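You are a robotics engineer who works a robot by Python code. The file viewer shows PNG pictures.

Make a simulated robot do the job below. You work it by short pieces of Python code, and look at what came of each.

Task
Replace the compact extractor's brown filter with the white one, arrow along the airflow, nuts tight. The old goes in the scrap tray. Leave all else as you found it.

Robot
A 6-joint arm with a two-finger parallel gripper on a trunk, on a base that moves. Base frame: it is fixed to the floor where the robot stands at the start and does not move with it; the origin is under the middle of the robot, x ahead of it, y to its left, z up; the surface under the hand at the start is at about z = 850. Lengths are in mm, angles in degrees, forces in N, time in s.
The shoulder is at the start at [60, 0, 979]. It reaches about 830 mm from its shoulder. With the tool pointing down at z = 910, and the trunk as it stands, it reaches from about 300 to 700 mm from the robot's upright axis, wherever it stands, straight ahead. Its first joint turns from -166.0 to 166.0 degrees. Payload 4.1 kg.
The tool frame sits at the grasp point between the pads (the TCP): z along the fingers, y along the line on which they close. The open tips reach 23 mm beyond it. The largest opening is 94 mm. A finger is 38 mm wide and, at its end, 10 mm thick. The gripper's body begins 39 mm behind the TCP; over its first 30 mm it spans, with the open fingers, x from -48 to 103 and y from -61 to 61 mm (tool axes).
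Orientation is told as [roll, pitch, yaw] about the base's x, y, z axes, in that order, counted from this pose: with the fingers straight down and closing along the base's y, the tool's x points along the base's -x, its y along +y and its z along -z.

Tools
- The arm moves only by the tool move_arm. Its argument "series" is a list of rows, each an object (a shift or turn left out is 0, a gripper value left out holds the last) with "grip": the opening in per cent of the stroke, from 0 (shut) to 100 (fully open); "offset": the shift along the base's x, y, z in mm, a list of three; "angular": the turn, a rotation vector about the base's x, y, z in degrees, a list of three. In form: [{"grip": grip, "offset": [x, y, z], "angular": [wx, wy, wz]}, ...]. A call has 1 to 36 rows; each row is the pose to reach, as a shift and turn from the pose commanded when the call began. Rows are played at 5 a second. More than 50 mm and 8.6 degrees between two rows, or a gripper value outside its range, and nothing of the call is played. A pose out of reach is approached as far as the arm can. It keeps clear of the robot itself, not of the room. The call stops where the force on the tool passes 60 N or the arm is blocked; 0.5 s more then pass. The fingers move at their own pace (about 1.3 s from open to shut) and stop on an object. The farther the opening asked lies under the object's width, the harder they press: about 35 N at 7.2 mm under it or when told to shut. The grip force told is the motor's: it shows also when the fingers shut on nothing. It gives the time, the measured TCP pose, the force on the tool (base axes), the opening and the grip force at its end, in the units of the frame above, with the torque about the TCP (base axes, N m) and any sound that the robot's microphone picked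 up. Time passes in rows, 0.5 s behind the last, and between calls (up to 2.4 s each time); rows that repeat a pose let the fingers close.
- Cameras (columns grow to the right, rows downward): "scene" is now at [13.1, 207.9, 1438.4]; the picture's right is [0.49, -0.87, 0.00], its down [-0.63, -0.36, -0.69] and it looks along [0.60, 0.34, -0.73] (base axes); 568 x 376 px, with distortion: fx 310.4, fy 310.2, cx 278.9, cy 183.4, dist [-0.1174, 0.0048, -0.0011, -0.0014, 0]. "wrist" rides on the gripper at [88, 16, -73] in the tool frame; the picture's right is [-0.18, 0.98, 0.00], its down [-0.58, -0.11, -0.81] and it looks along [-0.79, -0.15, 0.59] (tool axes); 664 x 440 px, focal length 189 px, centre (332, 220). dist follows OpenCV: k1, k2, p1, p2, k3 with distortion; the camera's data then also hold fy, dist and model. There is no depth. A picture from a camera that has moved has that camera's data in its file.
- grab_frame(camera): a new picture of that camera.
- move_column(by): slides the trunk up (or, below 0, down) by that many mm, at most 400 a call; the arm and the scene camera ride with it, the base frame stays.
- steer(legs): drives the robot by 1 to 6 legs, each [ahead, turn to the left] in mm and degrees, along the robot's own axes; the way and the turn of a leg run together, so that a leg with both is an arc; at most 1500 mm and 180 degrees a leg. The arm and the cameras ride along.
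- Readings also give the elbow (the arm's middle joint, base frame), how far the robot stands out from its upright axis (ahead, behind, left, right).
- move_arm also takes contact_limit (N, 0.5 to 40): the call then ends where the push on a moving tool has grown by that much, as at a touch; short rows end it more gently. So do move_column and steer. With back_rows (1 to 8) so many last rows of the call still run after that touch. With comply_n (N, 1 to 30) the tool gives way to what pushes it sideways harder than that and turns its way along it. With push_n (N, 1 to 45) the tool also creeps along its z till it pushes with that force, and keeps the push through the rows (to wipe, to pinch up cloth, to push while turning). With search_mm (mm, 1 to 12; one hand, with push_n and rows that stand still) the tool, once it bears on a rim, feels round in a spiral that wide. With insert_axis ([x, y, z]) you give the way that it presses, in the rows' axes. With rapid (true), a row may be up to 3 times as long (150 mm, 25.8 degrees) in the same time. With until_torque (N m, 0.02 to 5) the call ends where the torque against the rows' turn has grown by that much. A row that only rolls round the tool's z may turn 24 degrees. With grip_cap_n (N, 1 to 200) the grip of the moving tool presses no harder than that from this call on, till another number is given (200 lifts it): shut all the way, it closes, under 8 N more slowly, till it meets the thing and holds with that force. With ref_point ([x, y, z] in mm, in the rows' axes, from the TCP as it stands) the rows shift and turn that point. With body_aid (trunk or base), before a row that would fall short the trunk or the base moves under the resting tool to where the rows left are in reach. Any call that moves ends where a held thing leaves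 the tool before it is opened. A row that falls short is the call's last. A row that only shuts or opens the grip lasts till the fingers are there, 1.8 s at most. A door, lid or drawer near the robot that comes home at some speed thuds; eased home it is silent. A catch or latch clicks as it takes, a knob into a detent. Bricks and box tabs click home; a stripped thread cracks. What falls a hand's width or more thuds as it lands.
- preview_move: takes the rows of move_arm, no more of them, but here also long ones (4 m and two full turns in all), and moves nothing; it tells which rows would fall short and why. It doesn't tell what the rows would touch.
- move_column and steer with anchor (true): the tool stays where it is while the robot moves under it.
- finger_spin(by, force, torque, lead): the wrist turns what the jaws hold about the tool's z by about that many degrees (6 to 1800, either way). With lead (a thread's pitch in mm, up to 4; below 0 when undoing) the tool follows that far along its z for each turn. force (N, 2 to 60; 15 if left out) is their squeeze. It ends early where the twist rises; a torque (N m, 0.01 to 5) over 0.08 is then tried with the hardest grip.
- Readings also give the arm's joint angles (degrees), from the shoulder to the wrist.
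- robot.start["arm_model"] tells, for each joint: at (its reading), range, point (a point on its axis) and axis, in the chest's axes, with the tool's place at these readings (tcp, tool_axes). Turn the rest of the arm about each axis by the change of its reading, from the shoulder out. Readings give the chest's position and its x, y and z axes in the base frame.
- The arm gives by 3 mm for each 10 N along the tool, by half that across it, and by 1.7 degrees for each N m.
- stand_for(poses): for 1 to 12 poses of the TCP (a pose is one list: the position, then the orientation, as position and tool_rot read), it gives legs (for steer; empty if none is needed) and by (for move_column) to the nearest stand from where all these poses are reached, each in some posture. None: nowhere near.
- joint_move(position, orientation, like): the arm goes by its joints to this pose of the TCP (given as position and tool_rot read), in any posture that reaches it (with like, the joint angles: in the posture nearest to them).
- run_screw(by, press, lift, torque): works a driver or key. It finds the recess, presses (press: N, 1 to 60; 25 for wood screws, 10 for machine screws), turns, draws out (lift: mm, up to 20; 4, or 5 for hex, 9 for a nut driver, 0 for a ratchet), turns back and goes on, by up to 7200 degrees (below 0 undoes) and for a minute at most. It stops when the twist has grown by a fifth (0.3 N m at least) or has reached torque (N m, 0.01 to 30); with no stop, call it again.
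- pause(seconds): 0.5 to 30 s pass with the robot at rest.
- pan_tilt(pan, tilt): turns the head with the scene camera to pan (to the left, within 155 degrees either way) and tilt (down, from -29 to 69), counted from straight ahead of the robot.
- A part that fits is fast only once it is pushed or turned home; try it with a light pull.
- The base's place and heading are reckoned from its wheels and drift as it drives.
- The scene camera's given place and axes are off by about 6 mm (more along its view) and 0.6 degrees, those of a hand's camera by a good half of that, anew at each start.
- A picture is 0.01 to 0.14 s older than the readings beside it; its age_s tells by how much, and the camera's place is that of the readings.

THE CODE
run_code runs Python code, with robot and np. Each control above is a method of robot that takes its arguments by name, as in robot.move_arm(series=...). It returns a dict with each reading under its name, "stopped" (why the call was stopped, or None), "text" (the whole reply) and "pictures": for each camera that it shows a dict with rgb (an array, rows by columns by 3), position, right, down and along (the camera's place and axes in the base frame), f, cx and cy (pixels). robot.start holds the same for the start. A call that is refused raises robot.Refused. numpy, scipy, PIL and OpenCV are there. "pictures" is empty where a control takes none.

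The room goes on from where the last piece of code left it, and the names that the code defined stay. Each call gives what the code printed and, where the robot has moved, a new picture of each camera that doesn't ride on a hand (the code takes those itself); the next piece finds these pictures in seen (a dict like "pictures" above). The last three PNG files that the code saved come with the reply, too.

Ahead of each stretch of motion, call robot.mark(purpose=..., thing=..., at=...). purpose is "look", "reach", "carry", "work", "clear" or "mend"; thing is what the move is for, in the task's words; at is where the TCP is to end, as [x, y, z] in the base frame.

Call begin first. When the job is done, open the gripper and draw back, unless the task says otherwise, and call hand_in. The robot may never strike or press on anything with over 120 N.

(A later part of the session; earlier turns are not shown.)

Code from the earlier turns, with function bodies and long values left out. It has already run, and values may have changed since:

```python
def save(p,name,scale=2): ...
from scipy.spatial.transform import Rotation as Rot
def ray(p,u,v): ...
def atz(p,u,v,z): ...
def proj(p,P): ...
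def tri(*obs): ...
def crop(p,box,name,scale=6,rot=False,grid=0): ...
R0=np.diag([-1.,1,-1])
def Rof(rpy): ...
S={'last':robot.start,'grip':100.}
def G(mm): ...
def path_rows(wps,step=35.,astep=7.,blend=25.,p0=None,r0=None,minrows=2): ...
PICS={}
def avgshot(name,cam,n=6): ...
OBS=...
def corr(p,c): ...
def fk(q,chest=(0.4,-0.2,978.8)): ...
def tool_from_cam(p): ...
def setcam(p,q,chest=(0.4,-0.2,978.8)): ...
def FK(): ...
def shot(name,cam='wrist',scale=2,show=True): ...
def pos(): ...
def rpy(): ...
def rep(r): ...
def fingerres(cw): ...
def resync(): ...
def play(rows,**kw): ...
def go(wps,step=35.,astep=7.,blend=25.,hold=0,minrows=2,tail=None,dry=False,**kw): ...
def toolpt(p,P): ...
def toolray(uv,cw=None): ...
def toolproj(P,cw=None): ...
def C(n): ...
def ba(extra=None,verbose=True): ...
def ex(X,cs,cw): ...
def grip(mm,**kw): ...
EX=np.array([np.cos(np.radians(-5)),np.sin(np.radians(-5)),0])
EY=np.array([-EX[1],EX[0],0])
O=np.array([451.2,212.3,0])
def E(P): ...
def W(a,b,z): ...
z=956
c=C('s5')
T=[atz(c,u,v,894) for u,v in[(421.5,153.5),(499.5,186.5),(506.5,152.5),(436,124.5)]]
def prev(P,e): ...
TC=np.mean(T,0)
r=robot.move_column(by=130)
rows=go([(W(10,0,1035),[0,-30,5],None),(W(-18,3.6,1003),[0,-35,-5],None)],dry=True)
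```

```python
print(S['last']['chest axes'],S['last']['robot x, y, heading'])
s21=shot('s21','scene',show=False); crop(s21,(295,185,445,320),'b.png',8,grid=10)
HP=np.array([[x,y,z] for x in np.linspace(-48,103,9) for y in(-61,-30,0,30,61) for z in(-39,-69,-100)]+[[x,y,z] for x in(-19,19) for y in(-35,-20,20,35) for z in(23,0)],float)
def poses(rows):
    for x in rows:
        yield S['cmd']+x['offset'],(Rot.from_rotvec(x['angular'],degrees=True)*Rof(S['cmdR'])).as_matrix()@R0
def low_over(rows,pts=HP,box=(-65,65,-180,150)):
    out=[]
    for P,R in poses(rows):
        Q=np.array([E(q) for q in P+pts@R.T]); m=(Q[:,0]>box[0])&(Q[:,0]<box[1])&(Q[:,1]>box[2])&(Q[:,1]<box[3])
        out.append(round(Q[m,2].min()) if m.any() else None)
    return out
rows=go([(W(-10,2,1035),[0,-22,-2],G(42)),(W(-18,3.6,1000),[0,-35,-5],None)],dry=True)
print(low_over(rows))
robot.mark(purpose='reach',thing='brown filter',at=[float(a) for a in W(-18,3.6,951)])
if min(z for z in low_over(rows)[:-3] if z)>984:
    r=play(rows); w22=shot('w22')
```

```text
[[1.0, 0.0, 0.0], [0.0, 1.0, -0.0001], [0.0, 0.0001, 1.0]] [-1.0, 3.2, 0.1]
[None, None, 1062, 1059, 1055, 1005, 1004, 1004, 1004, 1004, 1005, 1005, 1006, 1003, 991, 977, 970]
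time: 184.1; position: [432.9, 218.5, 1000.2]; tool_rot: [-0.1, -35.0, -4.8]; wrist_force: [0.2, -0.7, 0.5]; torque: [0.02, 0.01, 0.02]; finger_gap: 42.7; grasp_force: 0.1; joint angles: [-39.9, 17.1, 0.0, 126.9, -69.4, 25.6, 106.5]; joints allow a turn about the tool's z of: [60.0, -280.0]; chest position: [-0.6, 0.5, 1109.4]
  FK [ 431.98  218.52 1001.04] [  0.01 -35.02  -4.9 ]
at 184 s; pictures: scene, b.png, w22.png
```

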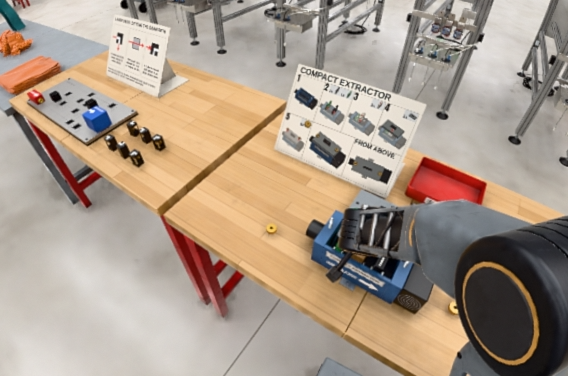

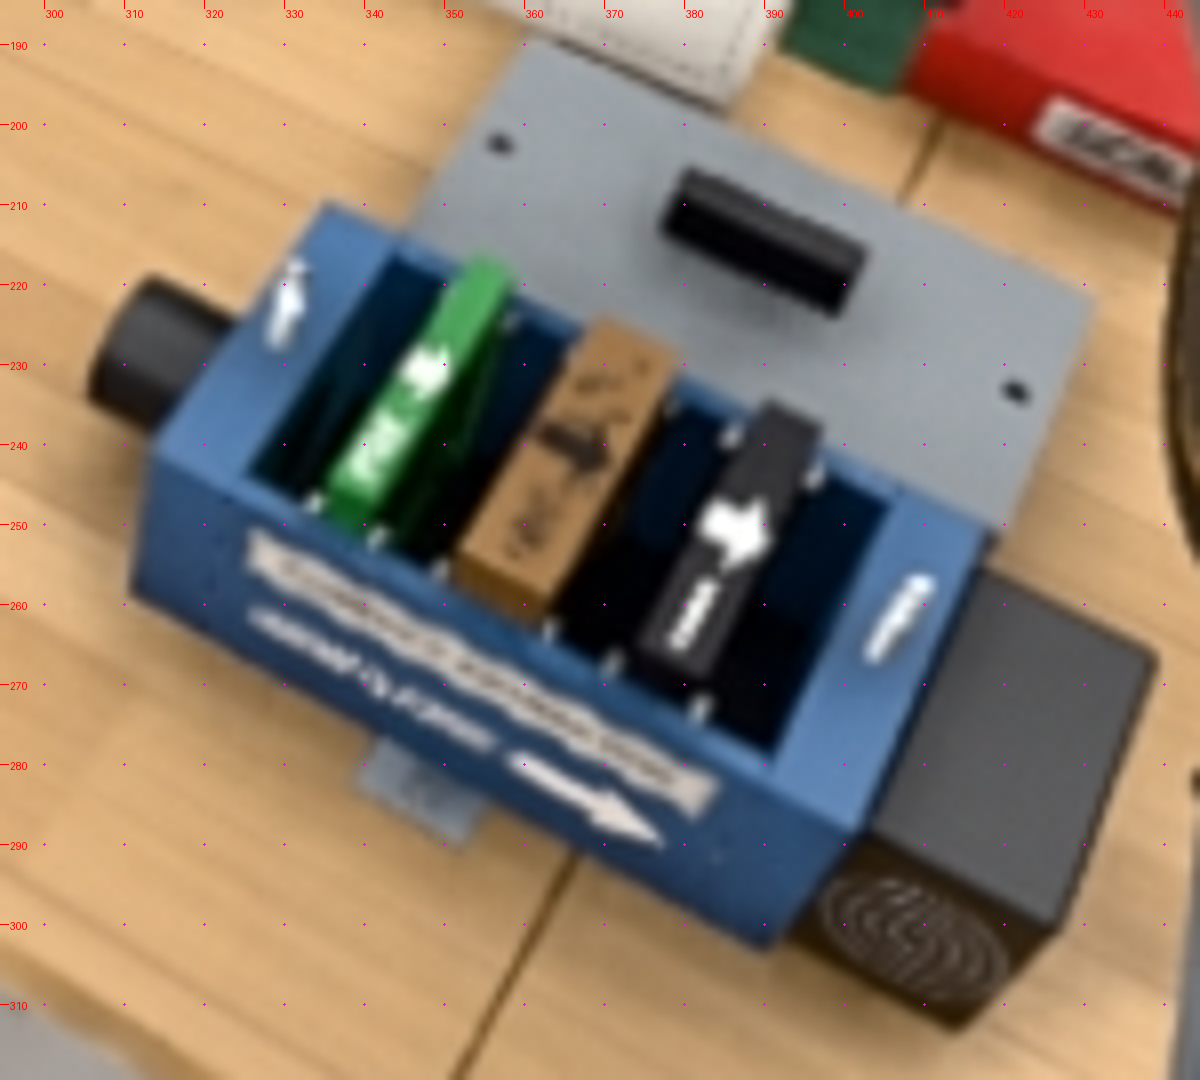

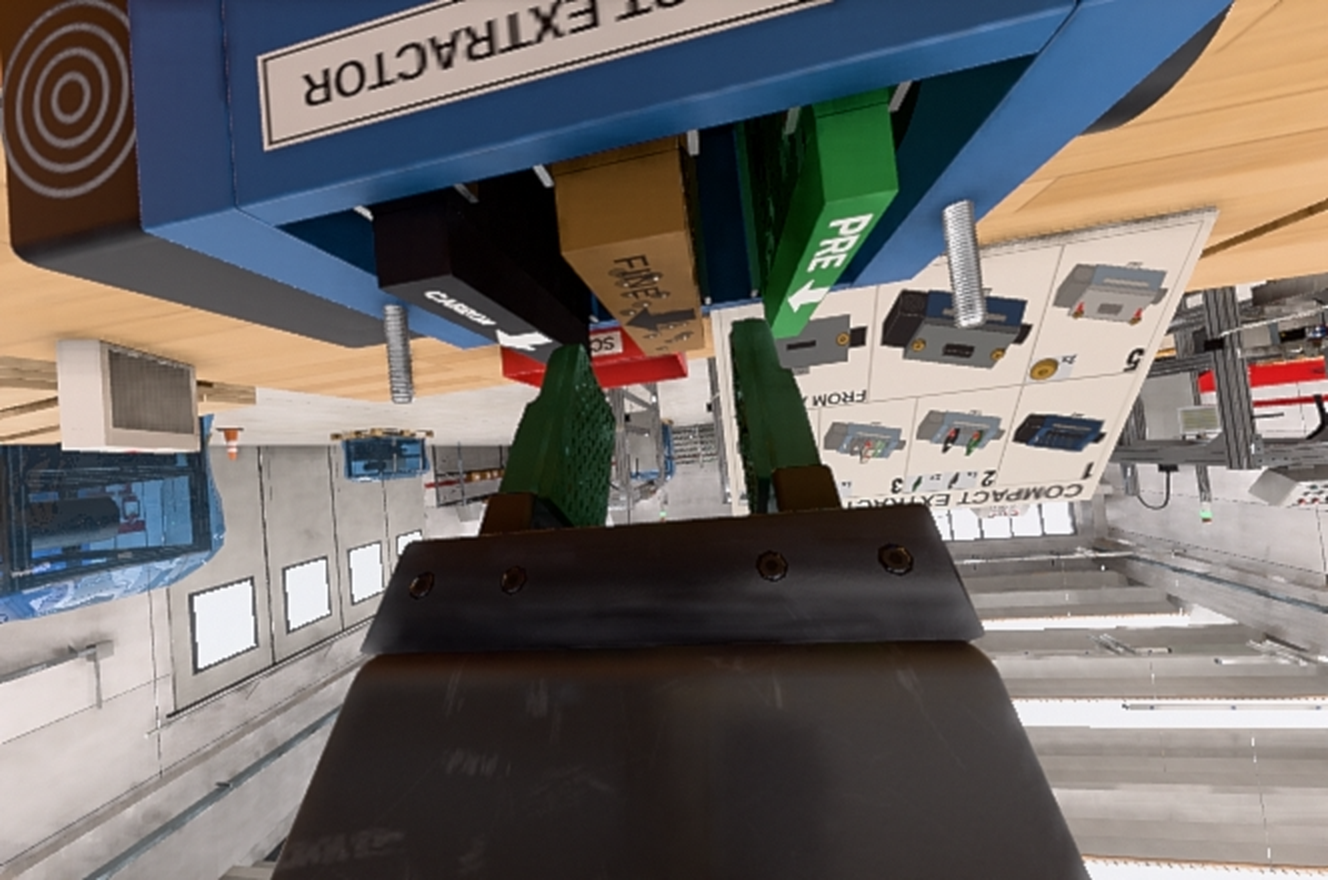

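```python
crop(w22,(245,45,405,195),'a.png',8,grid=10)
crop(w22,(15,155,115,240),'b.png',10,grid=10)
crop(w22,(420,80,520,180),'c.png',8,grid=10)
```

```text
at 184 s; pictures: a.png, b.png, c.png
```

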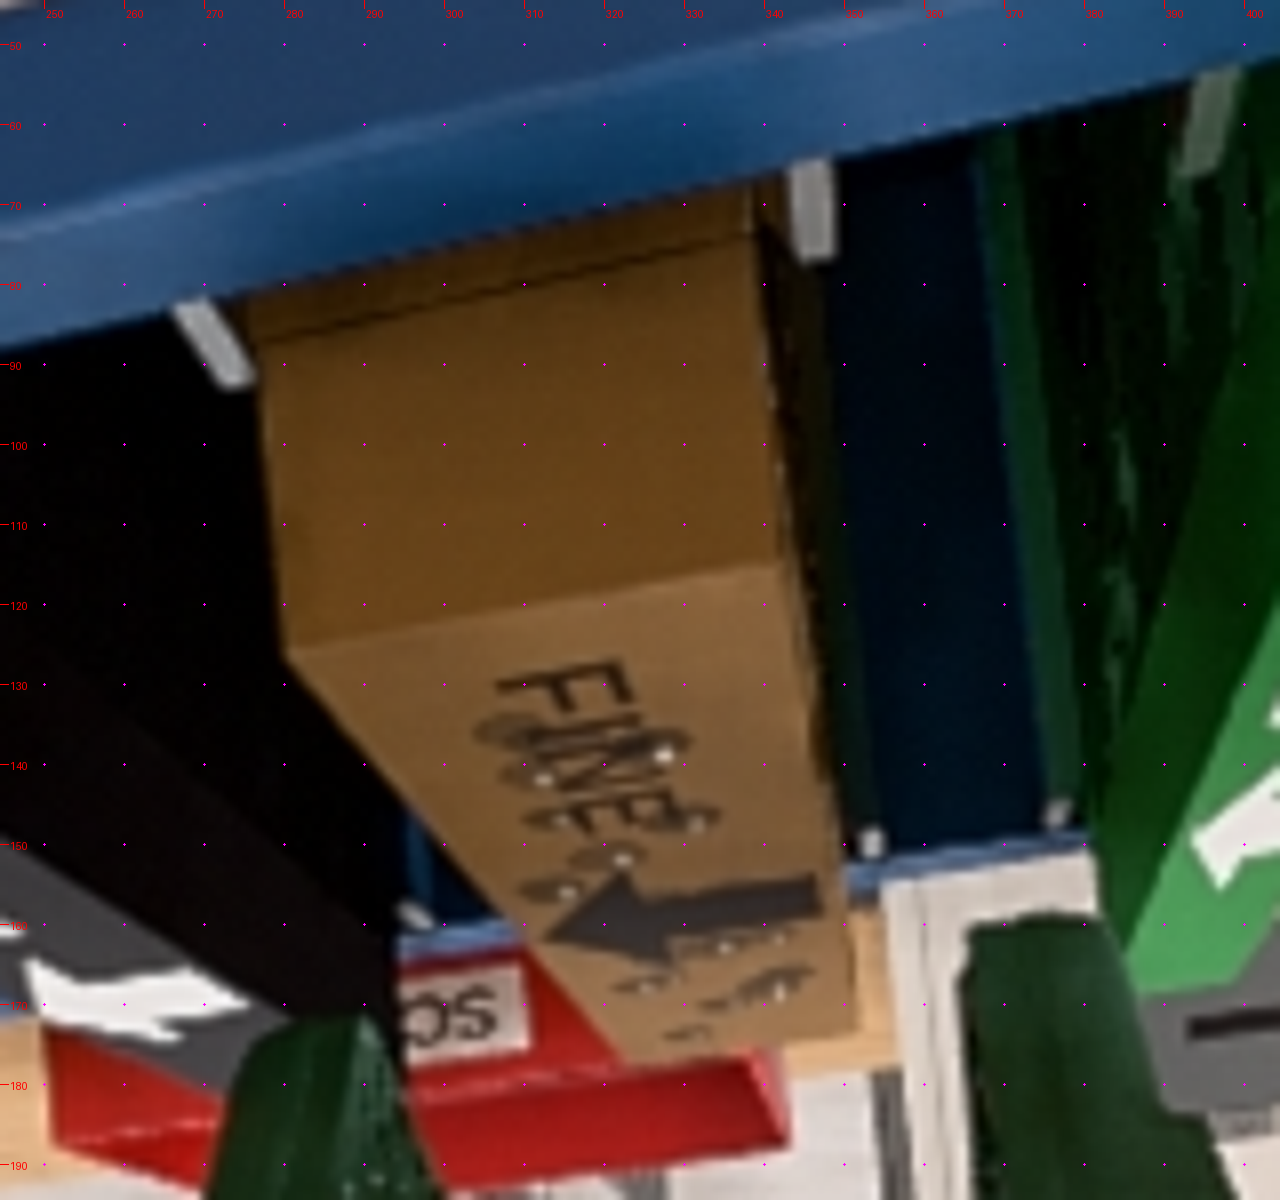

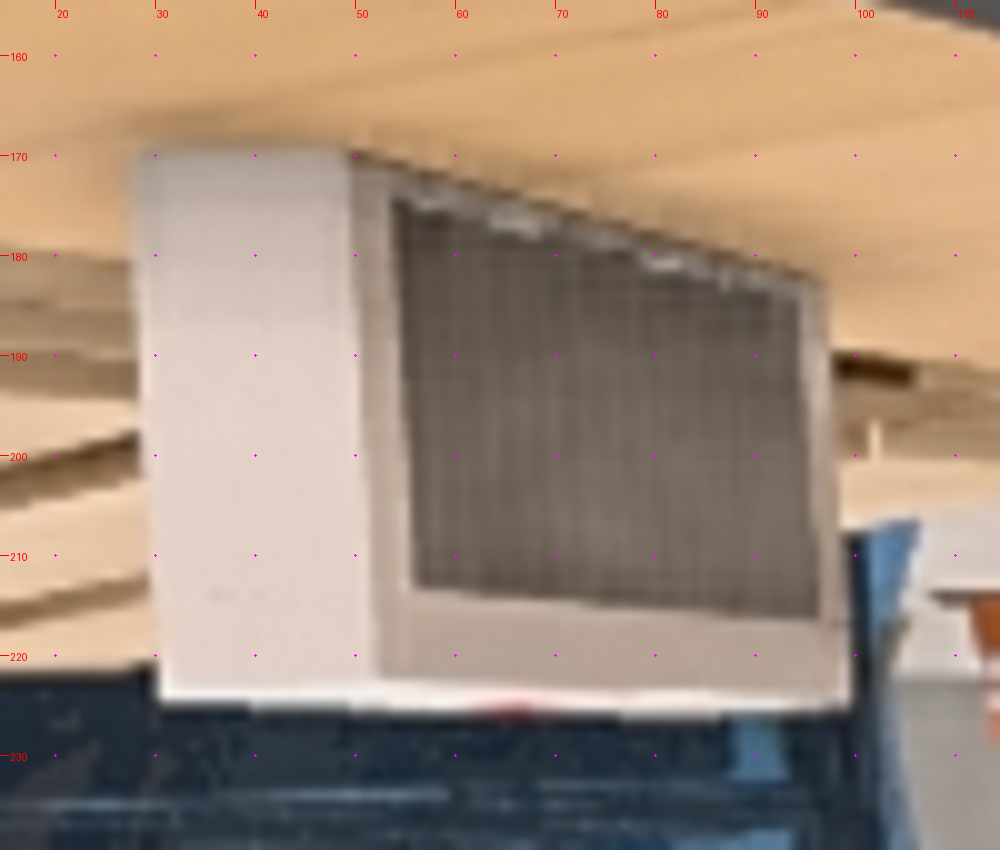

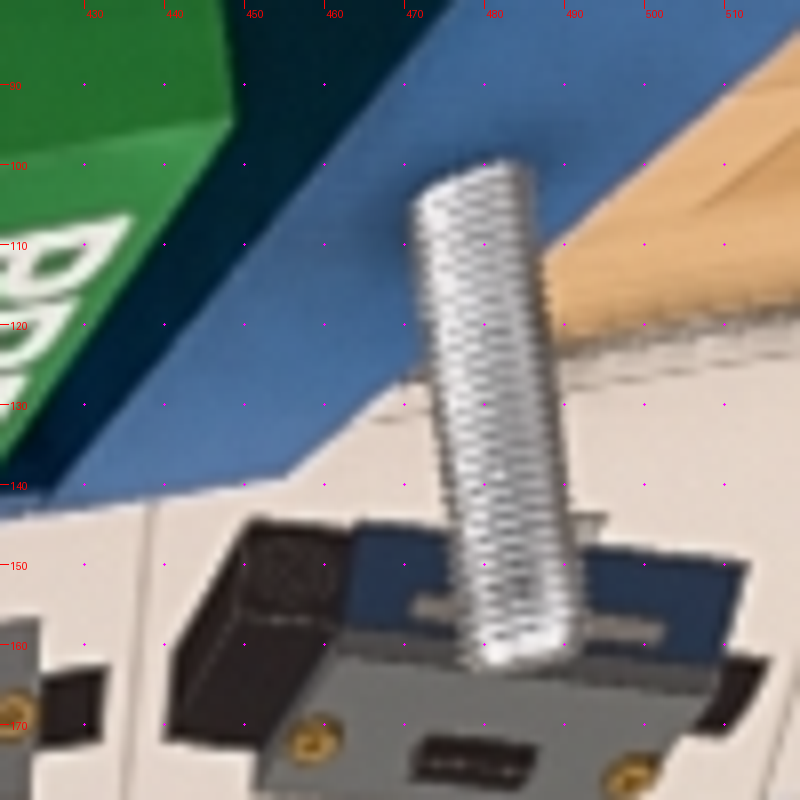

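```python
c=C('w22')
for nm,a,b,d in(('NR',(279.8,126),(376.5,226),(362.5,259)),('NL',(342.5,114.5),(363.5,219.7),(351.3,253.5)),('FL',(351.7,173.5),(382.5,188),(368.7,223.5)),('FR',(323,178),(394.7,193.7),(379.5,228.5))):
    P,e=tri((c,*a),(C('s19'),*b),(C('s21'),*d)); print(nm,E(P),e,E(atz(c,*a,958)))
for z in(938,939.5):
    print('ribs',[E(atz(c,u,v,z))[:2] for u,v in[(270.5,81.5),(276.5,92.5),(343,65),(344,77.5),(297,157),(352,148)]])
    print('rim',[E(atz(c,u,v,z))[:2] for u,v in[(70.5,115.5),(455.5,139)]])
OBS['f1']['w22']=(30.3,223.7);OBS['f2']['w22']=(52.3,222.2);OBS['f3']['w22']=(99.7,224);OBS['f2b']['w22']=(49.5,169.5);OBS['f3b']['w22']=(97.3,182.5)
for k in('f1','f2','f3','f2b','f3b'): print(k,tri(*[(C(n),*uv) for n,uv in OBS[k].items()]))
print(E(pos()),E(S['cmd']))
```

```text
NR [-50.98  -9.96 960.31] [0.17, 0.43, 0.27] [-46.75 -11.48 958.  ]
NL [-52.59  17.54 961.54] [0.37, 0.51, 0.2] [-46.31  17.69 958.  ]
FL [ 49.21  17.46 959.87] [0.51, 0.75, 1.01] [ 55.63  16.85 958.  ]
FR [ 49.39 -10.63 960.  ] [0.12, 0.47, 0.58] [ 57.01 -12.08 958.  ]
ribs [array([-48.66, -13.06]), array([-41.41, -13.55]), array([-48.51,  20.26]), array([-41.45,  20.06]), array([ 43.46, -32.59]), array([43.56, 19.86])]
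rim [array([ -55.94, -116.15]), array([ 62.52, 115.9 ])]
ribs [array([-50.43, -12.32]), array([-43.34, -12.8 ]), array([-50.29,  20.26]), array([-43.38,  20.07]), array([ 39.66, -31.42]), array([39.75, 19.87])]
rim [array([ -57.55, -113.13]), array([ 58.3, 113.8])]
f1 (array([ 528.26, -360.2 ,  947.19]), [1.29, 0.07, 1.33])
f2 (array([ 541.18, -331.96,  947.53]), [1.18, 0.12, 1.08])
f3 (array([ 628.28, -389.04,  946.49]), [1.3, 0.93, 0.45])
f2b (array([ 542.03, -336.31,  847.89]), [0.44, 0.27, 0.43])
f3b (array([ 627.56, -388.58,  847.1 ]), [1.05, 0.15, 1.08])
[ -19.69    4.52 1001.04] [ -18.     3.6 1000. ]
at 184 s; pictures: none, as the robot has not moved
```

```python
S['cmd']=S['cmd']+[-1.0,0.7,0]
r=go([(W(-18,3.7,953),None,None)],step=8,contact_limit=5)
w23=shot('w23')
if not r['stopped']:
    r=grip(0,grip_cap_n=25)
    BR=(S['cmd'].copy(),FK())
    w24=shot('w24')
```

```text
time: 186.5; position: [435.2, 218.2, 952.2]; tool_rot: [0.0, -35.0, -4.9]; wrist_force: [0.2, 0.8, 0.2]; torque: [-0.01, -0.01, -0.01]; finger_gap: 42.7; grasp_force: 0.1; joint angles: [-39.7, 24.8, 0.0, 127.0, -86.0, 23.8, 124.5]; joints allow a turn about the tool's z of: [40.0, -290.0]; chest position: [-0.4, 0.6, 1109.4]
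  FK [433.73 218.39 952.87] [ -0.07 -34.95  -4.8 ]
time: 188.1; position: [434.0, 217.3, 953.8]; tool_rot: [0.0, -35.0, -4.9]; wrist_force: [0.0, -0.1, 0.7]; mean force: [-0.01, -0.49, 0.38]; torque: [0.03, 0.01, -0.03]; finger_gap: 27.9; grasp_force: 20.6; joint angles: [-39.7, 24.7, 0.0, 127.0, -85.7, 23.9, 124.2]; joints allow a turn about the tool's z of: [40.0, -290.0]; chest position: [-0.5, 0.5, 1109.3]
  FK [433.69 218.01 953.44] [ -0.16 -34.98  -4.81]
at 188 s; pictures: scene, w23.png, w24.png
```

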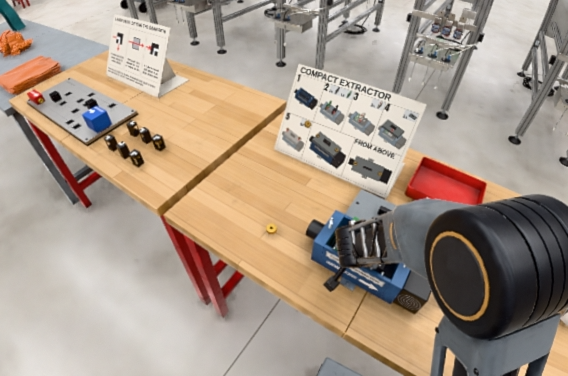

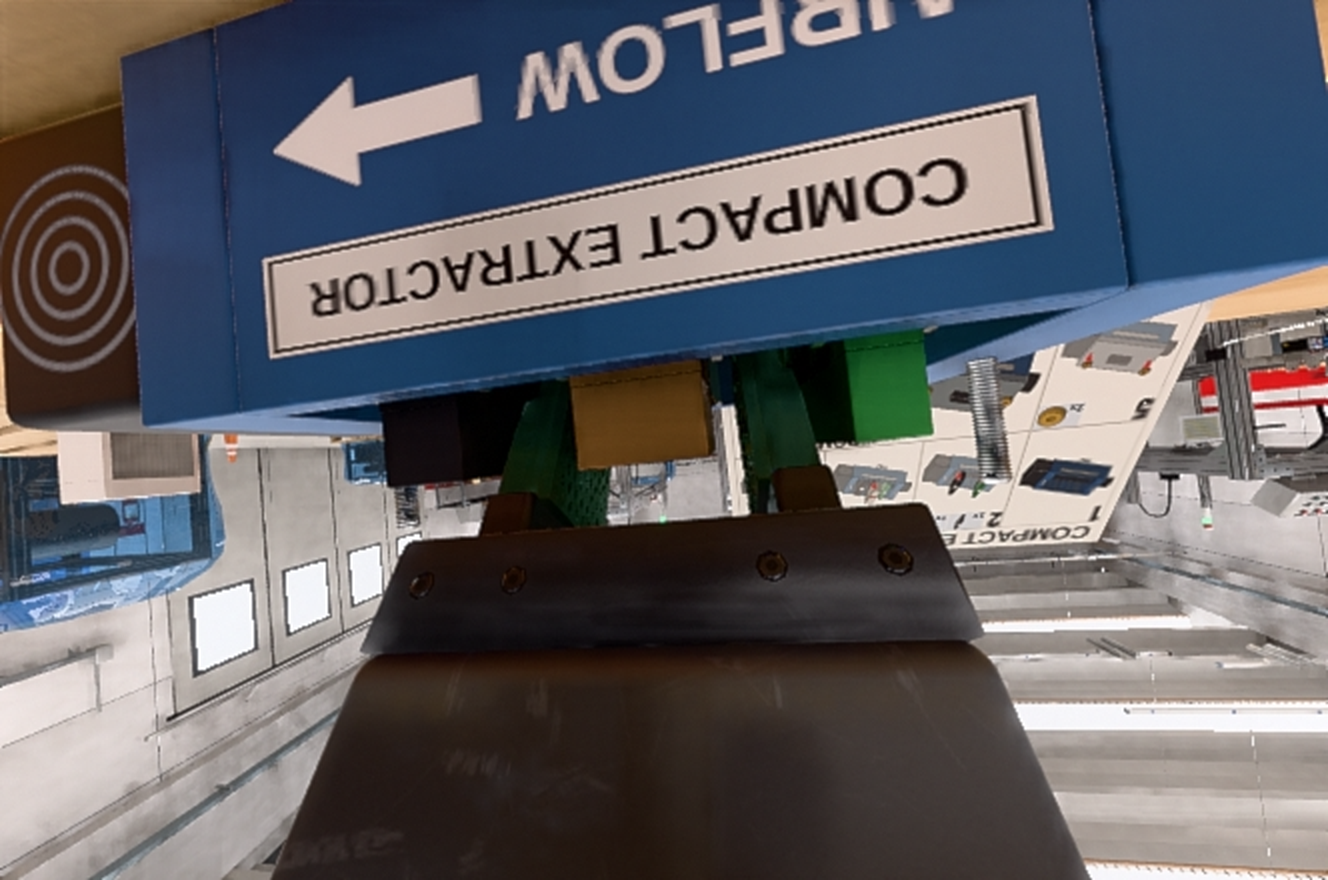

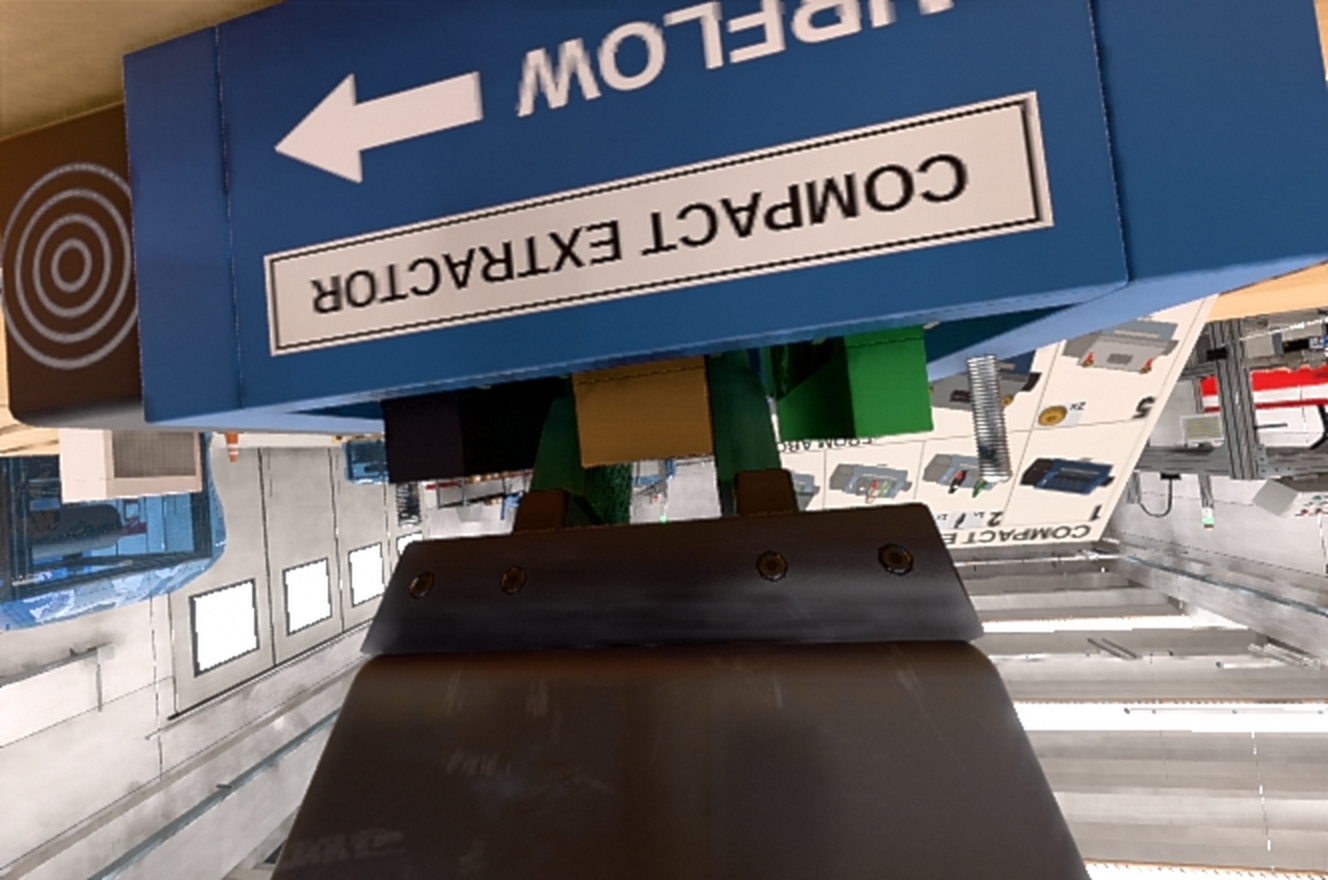

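```python
robot.mark(purpose='carry',thing='brown filter',at=[float(a) for a in W(358,-135,947)])
r=go([(W(-18,3.7,1045),None,None)],step=6,contact_limit=12)
w25=shot('w25'); s25=shot('s25','scene',show=False); crop(s25,(295,150,500,320),'b.png',6,grid=10)
```

```text
time: 192.4; position: [433.6, 217.7, 1046.3]; tool_rot: [-0.1, -35.0, -4.9]; wrist_force: [0.6, 0.3, -1.1]; torque: [0.06, -0.01, 0.02]; finger_gap: 27.9; grasp_force: 20.7; joint angles: [-39.7, 11.1, 0.0, 125.1, -55.9, 29.2, 91.0]; joints allow a turn about the tool's z of: [80.0, -260.0]; chest position: [-0.5, 0.5, 1109.3]
  FK [ 433.67  218.04 1045.67] [ -0.22 -34.98  -4.69]
at 192 s; pictures: scene, w25.png, b.png
```

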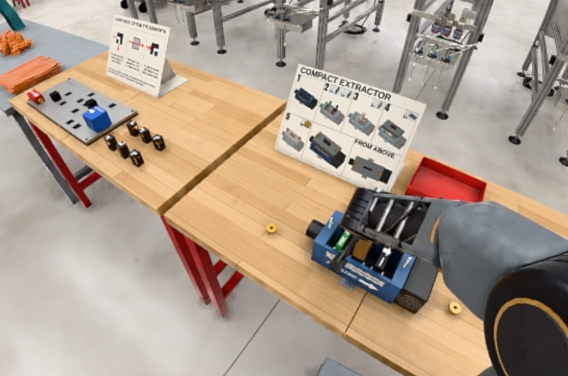

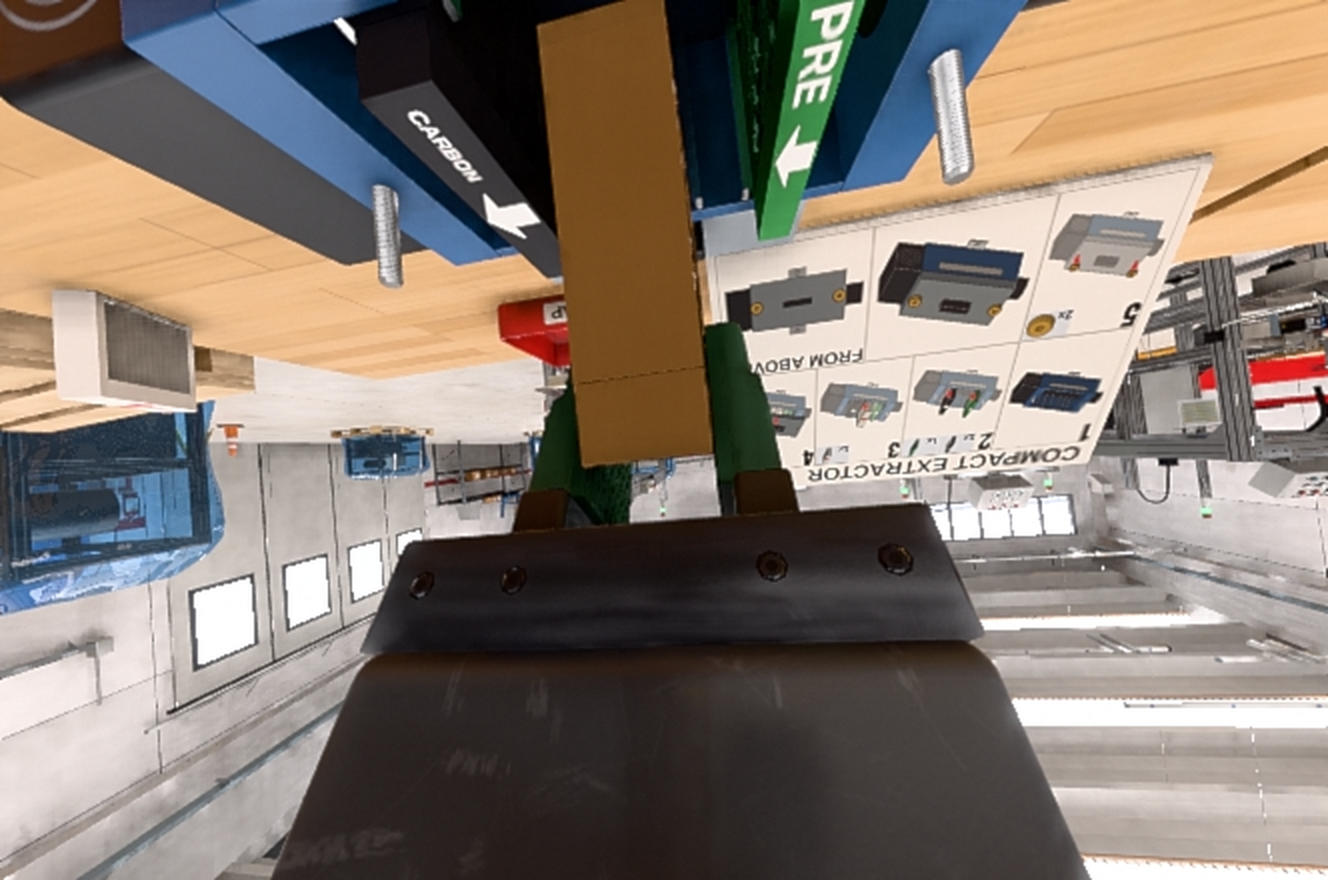

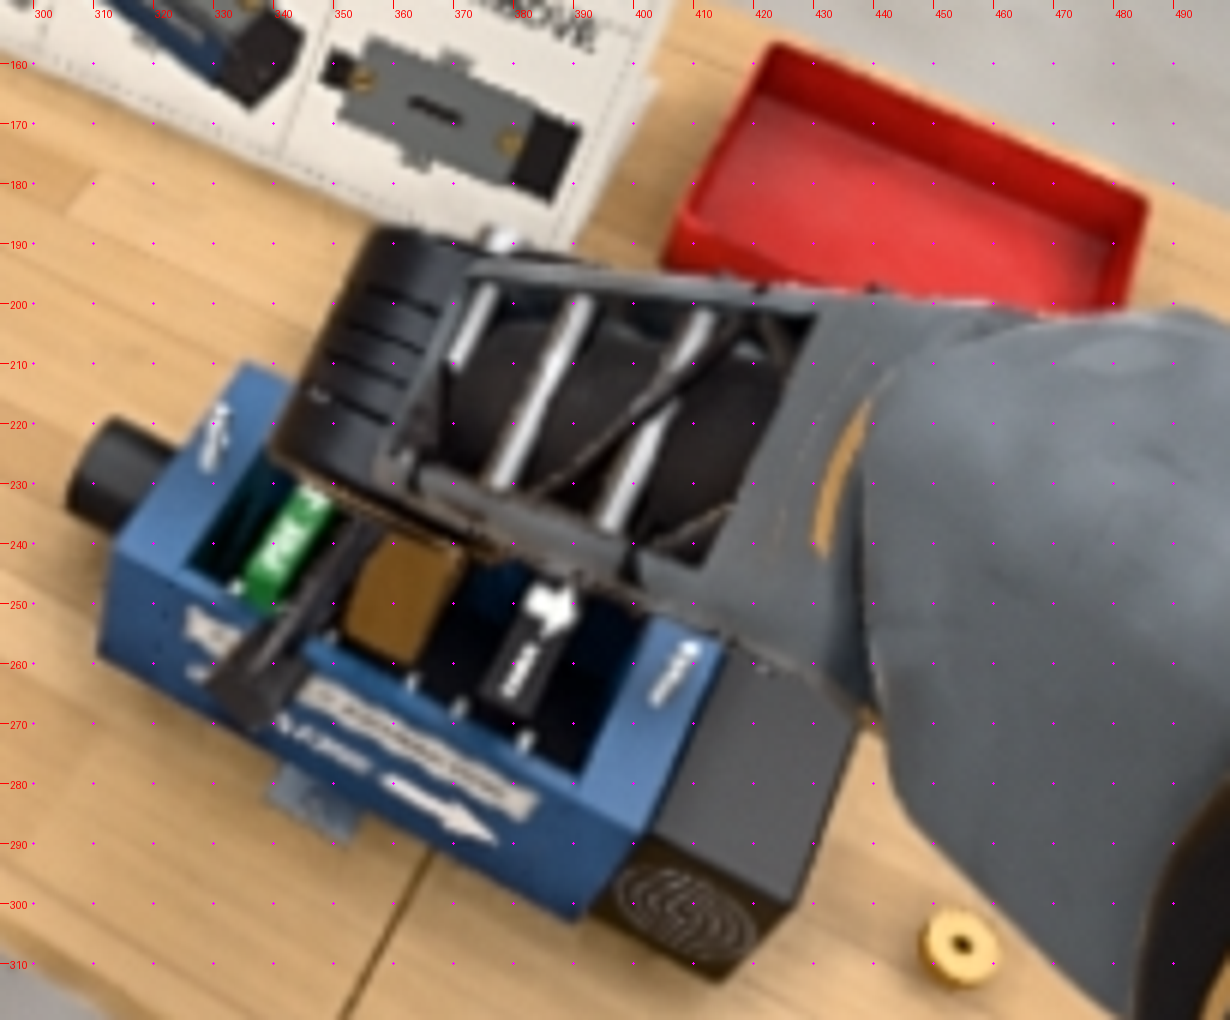

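```python
def ate(c,u,v,ex_):
    o,d=ray(c,u,v); t=(ex_-E(o)[0])/(d@EX); return E(o+d*t)
print(ate(C('w25'),268.5,12,-50),ate(C('w25'),291,233,-50),ate(C('w25'),356,226.5,-50))
print([E(atz(C('s25'),u,v,894)) for u,v in[(408,185),(423,156),(486.5,183)]])
rows=go([(W(-18,3.7,1088),None,None),(W(150,-70,1082),None,None),(W(360,-135,1030),None,None),(W(360,-135,962),None,None)],step=28,blend=18,dry=True)
t=robot.preview_move(series=rows)['text']; print(t)
if t.startswith('every'):
    r=play(rows)
    if not r['stopped']: r=go([(W(360,-135,938),None,None)],step=2.5,contact_limit=3)
w26=shot('w26'); s26=shot('s26','scene',show=False); crop(s26,(380,110,540,250),'b.png',7,grid=10)
```

```text
[-50.   -10.23 954.28] [ -50.     -9.61 1052.24] [ -50.     18.07 1052.2 ]
[array([304.03, -19.97, 894.  ]), array([466.64, -21.31, 894.  ]), array([ 463.58, -239.39,  894.  ])]
every row is in reach
time: 197.0; position: [799.2, 46.9, 962.4]; tool_rot: [-0.1, -35.0, -4.9]; wrist_force: [0.0, -0.3, -0.5]; torque: [-0.04, 0.0, 0.02]; finger_gap: 27.9; grasp_force: 21.0; joint angles: [-4.9, 71.4, 0.0, 36.2, -9.3, 38.2, 15.3]; joints allow a turn about the tool's z of: [150.0, -180.0]; chest position: [-0.4, 0.5, 1109.4]
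  FK [797.8   45.97 962.37] [ -0.19 -34.99  -4.79]
time: 199.5; position: [798.8, 46.2, 946.9]; tool_rot: [0.0, -35.0, -4.9]; wrist_force: [-0.2, 0.2, 0.8]; torque: [0.01, 0.0, 0.01]; finger_gap: 27.9; grasp_force: 21.0; joint angles: [-5.0, 72.7, 0.0, 36.3, -9.6, 36.8, 15.8]; joints allow a turn about the tool's z of: [150.0, -180.0]; chest position: [-0.5, 0.5, 1109.3]; stopped in row 10: the force on the tool changed by as much as was asked; the commanded pose now lies on the row's line, as far along as the tool got
  FK [797.33  47.24 947.22] [ -0.1  -35.01  -4.84]
at 199 s; pictures: scene, w26.png, b.png
```

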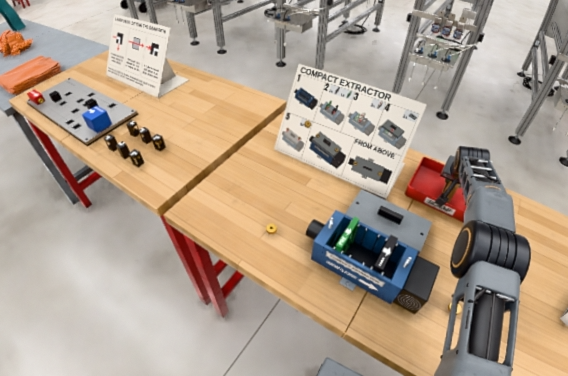

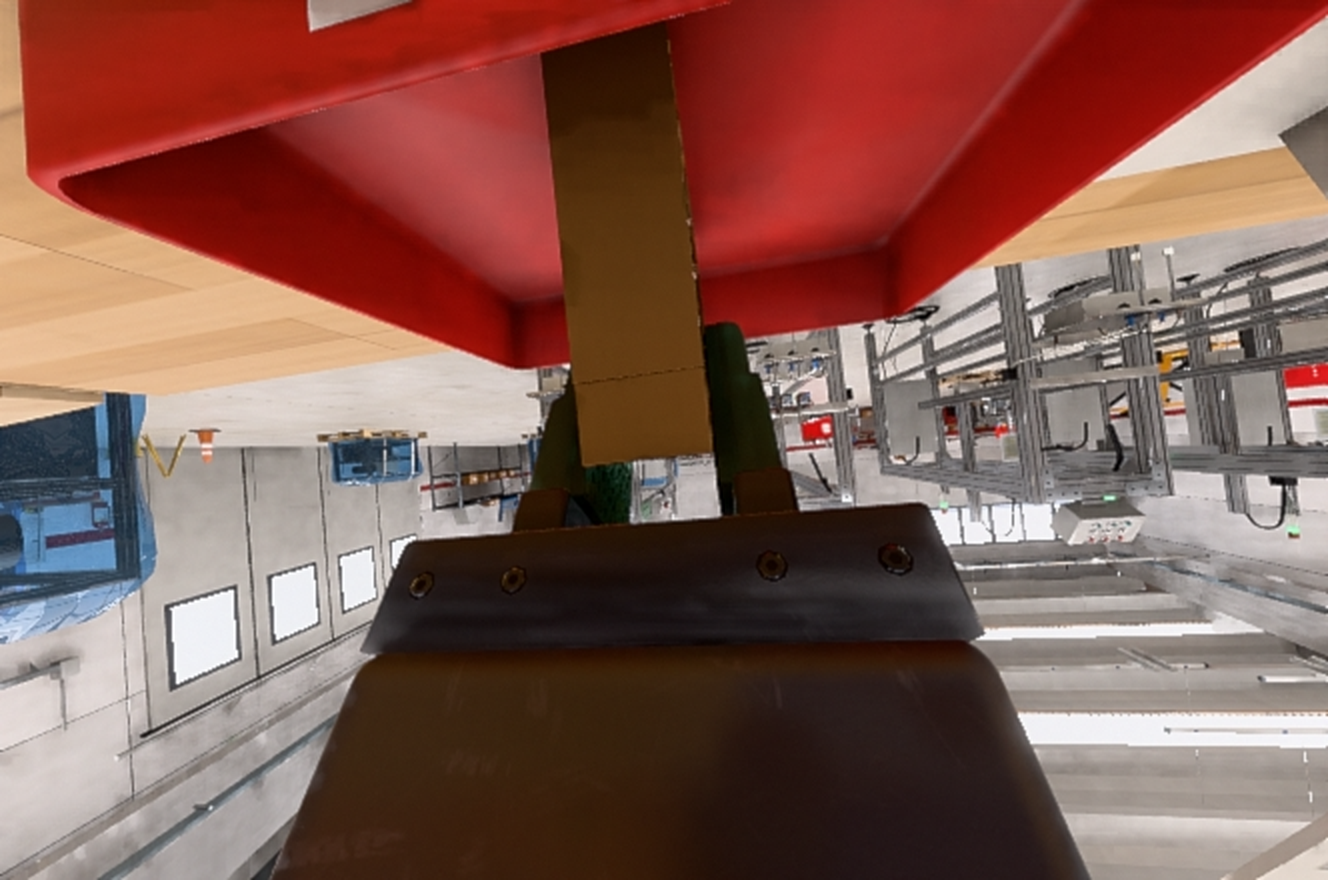

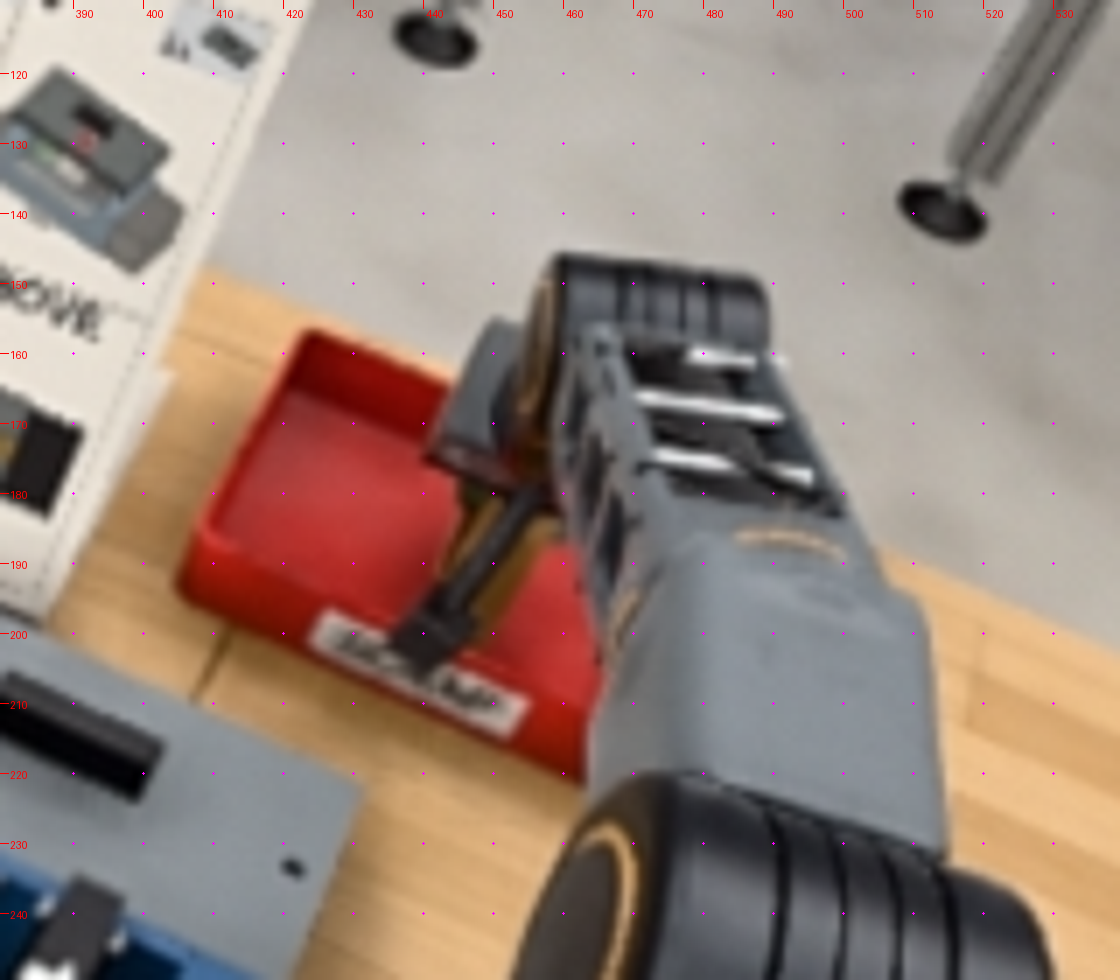

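```python
robot.mark(purpose='clear',thing='brown filter',at=[float(a) for a in W(315,-135,1015)])
r=grip(50)
robot.mark(purpose='reach',thing='white filter',at=[576,-372,945])
rows=go([(W(312,-134,1022),None,None),([576,-372,1030],[0,0,-31.5],None),([576,-372,1005],None,None)],step=32,blend=18,dry=True)
t=robot.preview_move(series=rows)['text']; print(t)
if t.startswith('every'): r=play(rows)
w27=shot('w27'); s27=shot('s27','scene',show=False); crop(s27,(295,130,510,320),'b.png',6,grid=10)
crop(w27,(255,70,415,240),'a.png',7,grid=10)
```

```text
time: 200.2; position: [798.8, 46.4, 946.8]; tool_rot: [0.0, -35.0, -4.9]; wrist_force: [-0.8, -0.1, 0.1]; mean force: [-0.15, -0.22, 0.15]; torque: [0.01, 0.02, -0.03]; finger_gap: 49.8; grasp_force: 0.0; joint angles: [-5.0, 72.7, 0.0, 36.3, -9.6, 36.8, 15.8]; joints allow a turn about the tool's z of: [150.0, -180.0]; chest position: [-0.5, 0.5, 1109.3]
  FK [797.33  47.24 947.22] [ -0.1  -35.01  -4.84]
every row is in reach
time: 204.8; position: [577.4, -372.6, 1005.2]; tool_rot: [0.1, 0.1, -31.4]; wrist_force: [0.3, -0.6, 0.7]; torque: [0.0, 0.0, 0.03]; finger_gap: 49.8; grasp_force: 0.0; joint angles: [35.8, 65.9, 0.0, 33.9, 0.2, 80.3, -4.4]; joints allow a turn about the tool's z of: [170.0, -160.0]; chest position: [-0.4, 0.3, 1109.4]
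  FK [ 577.09 -372.24 1005.2 ] [  0.21   0.08 -31.43]
at 205 s; pictures: scene, w27.png, b.png, a.png
```

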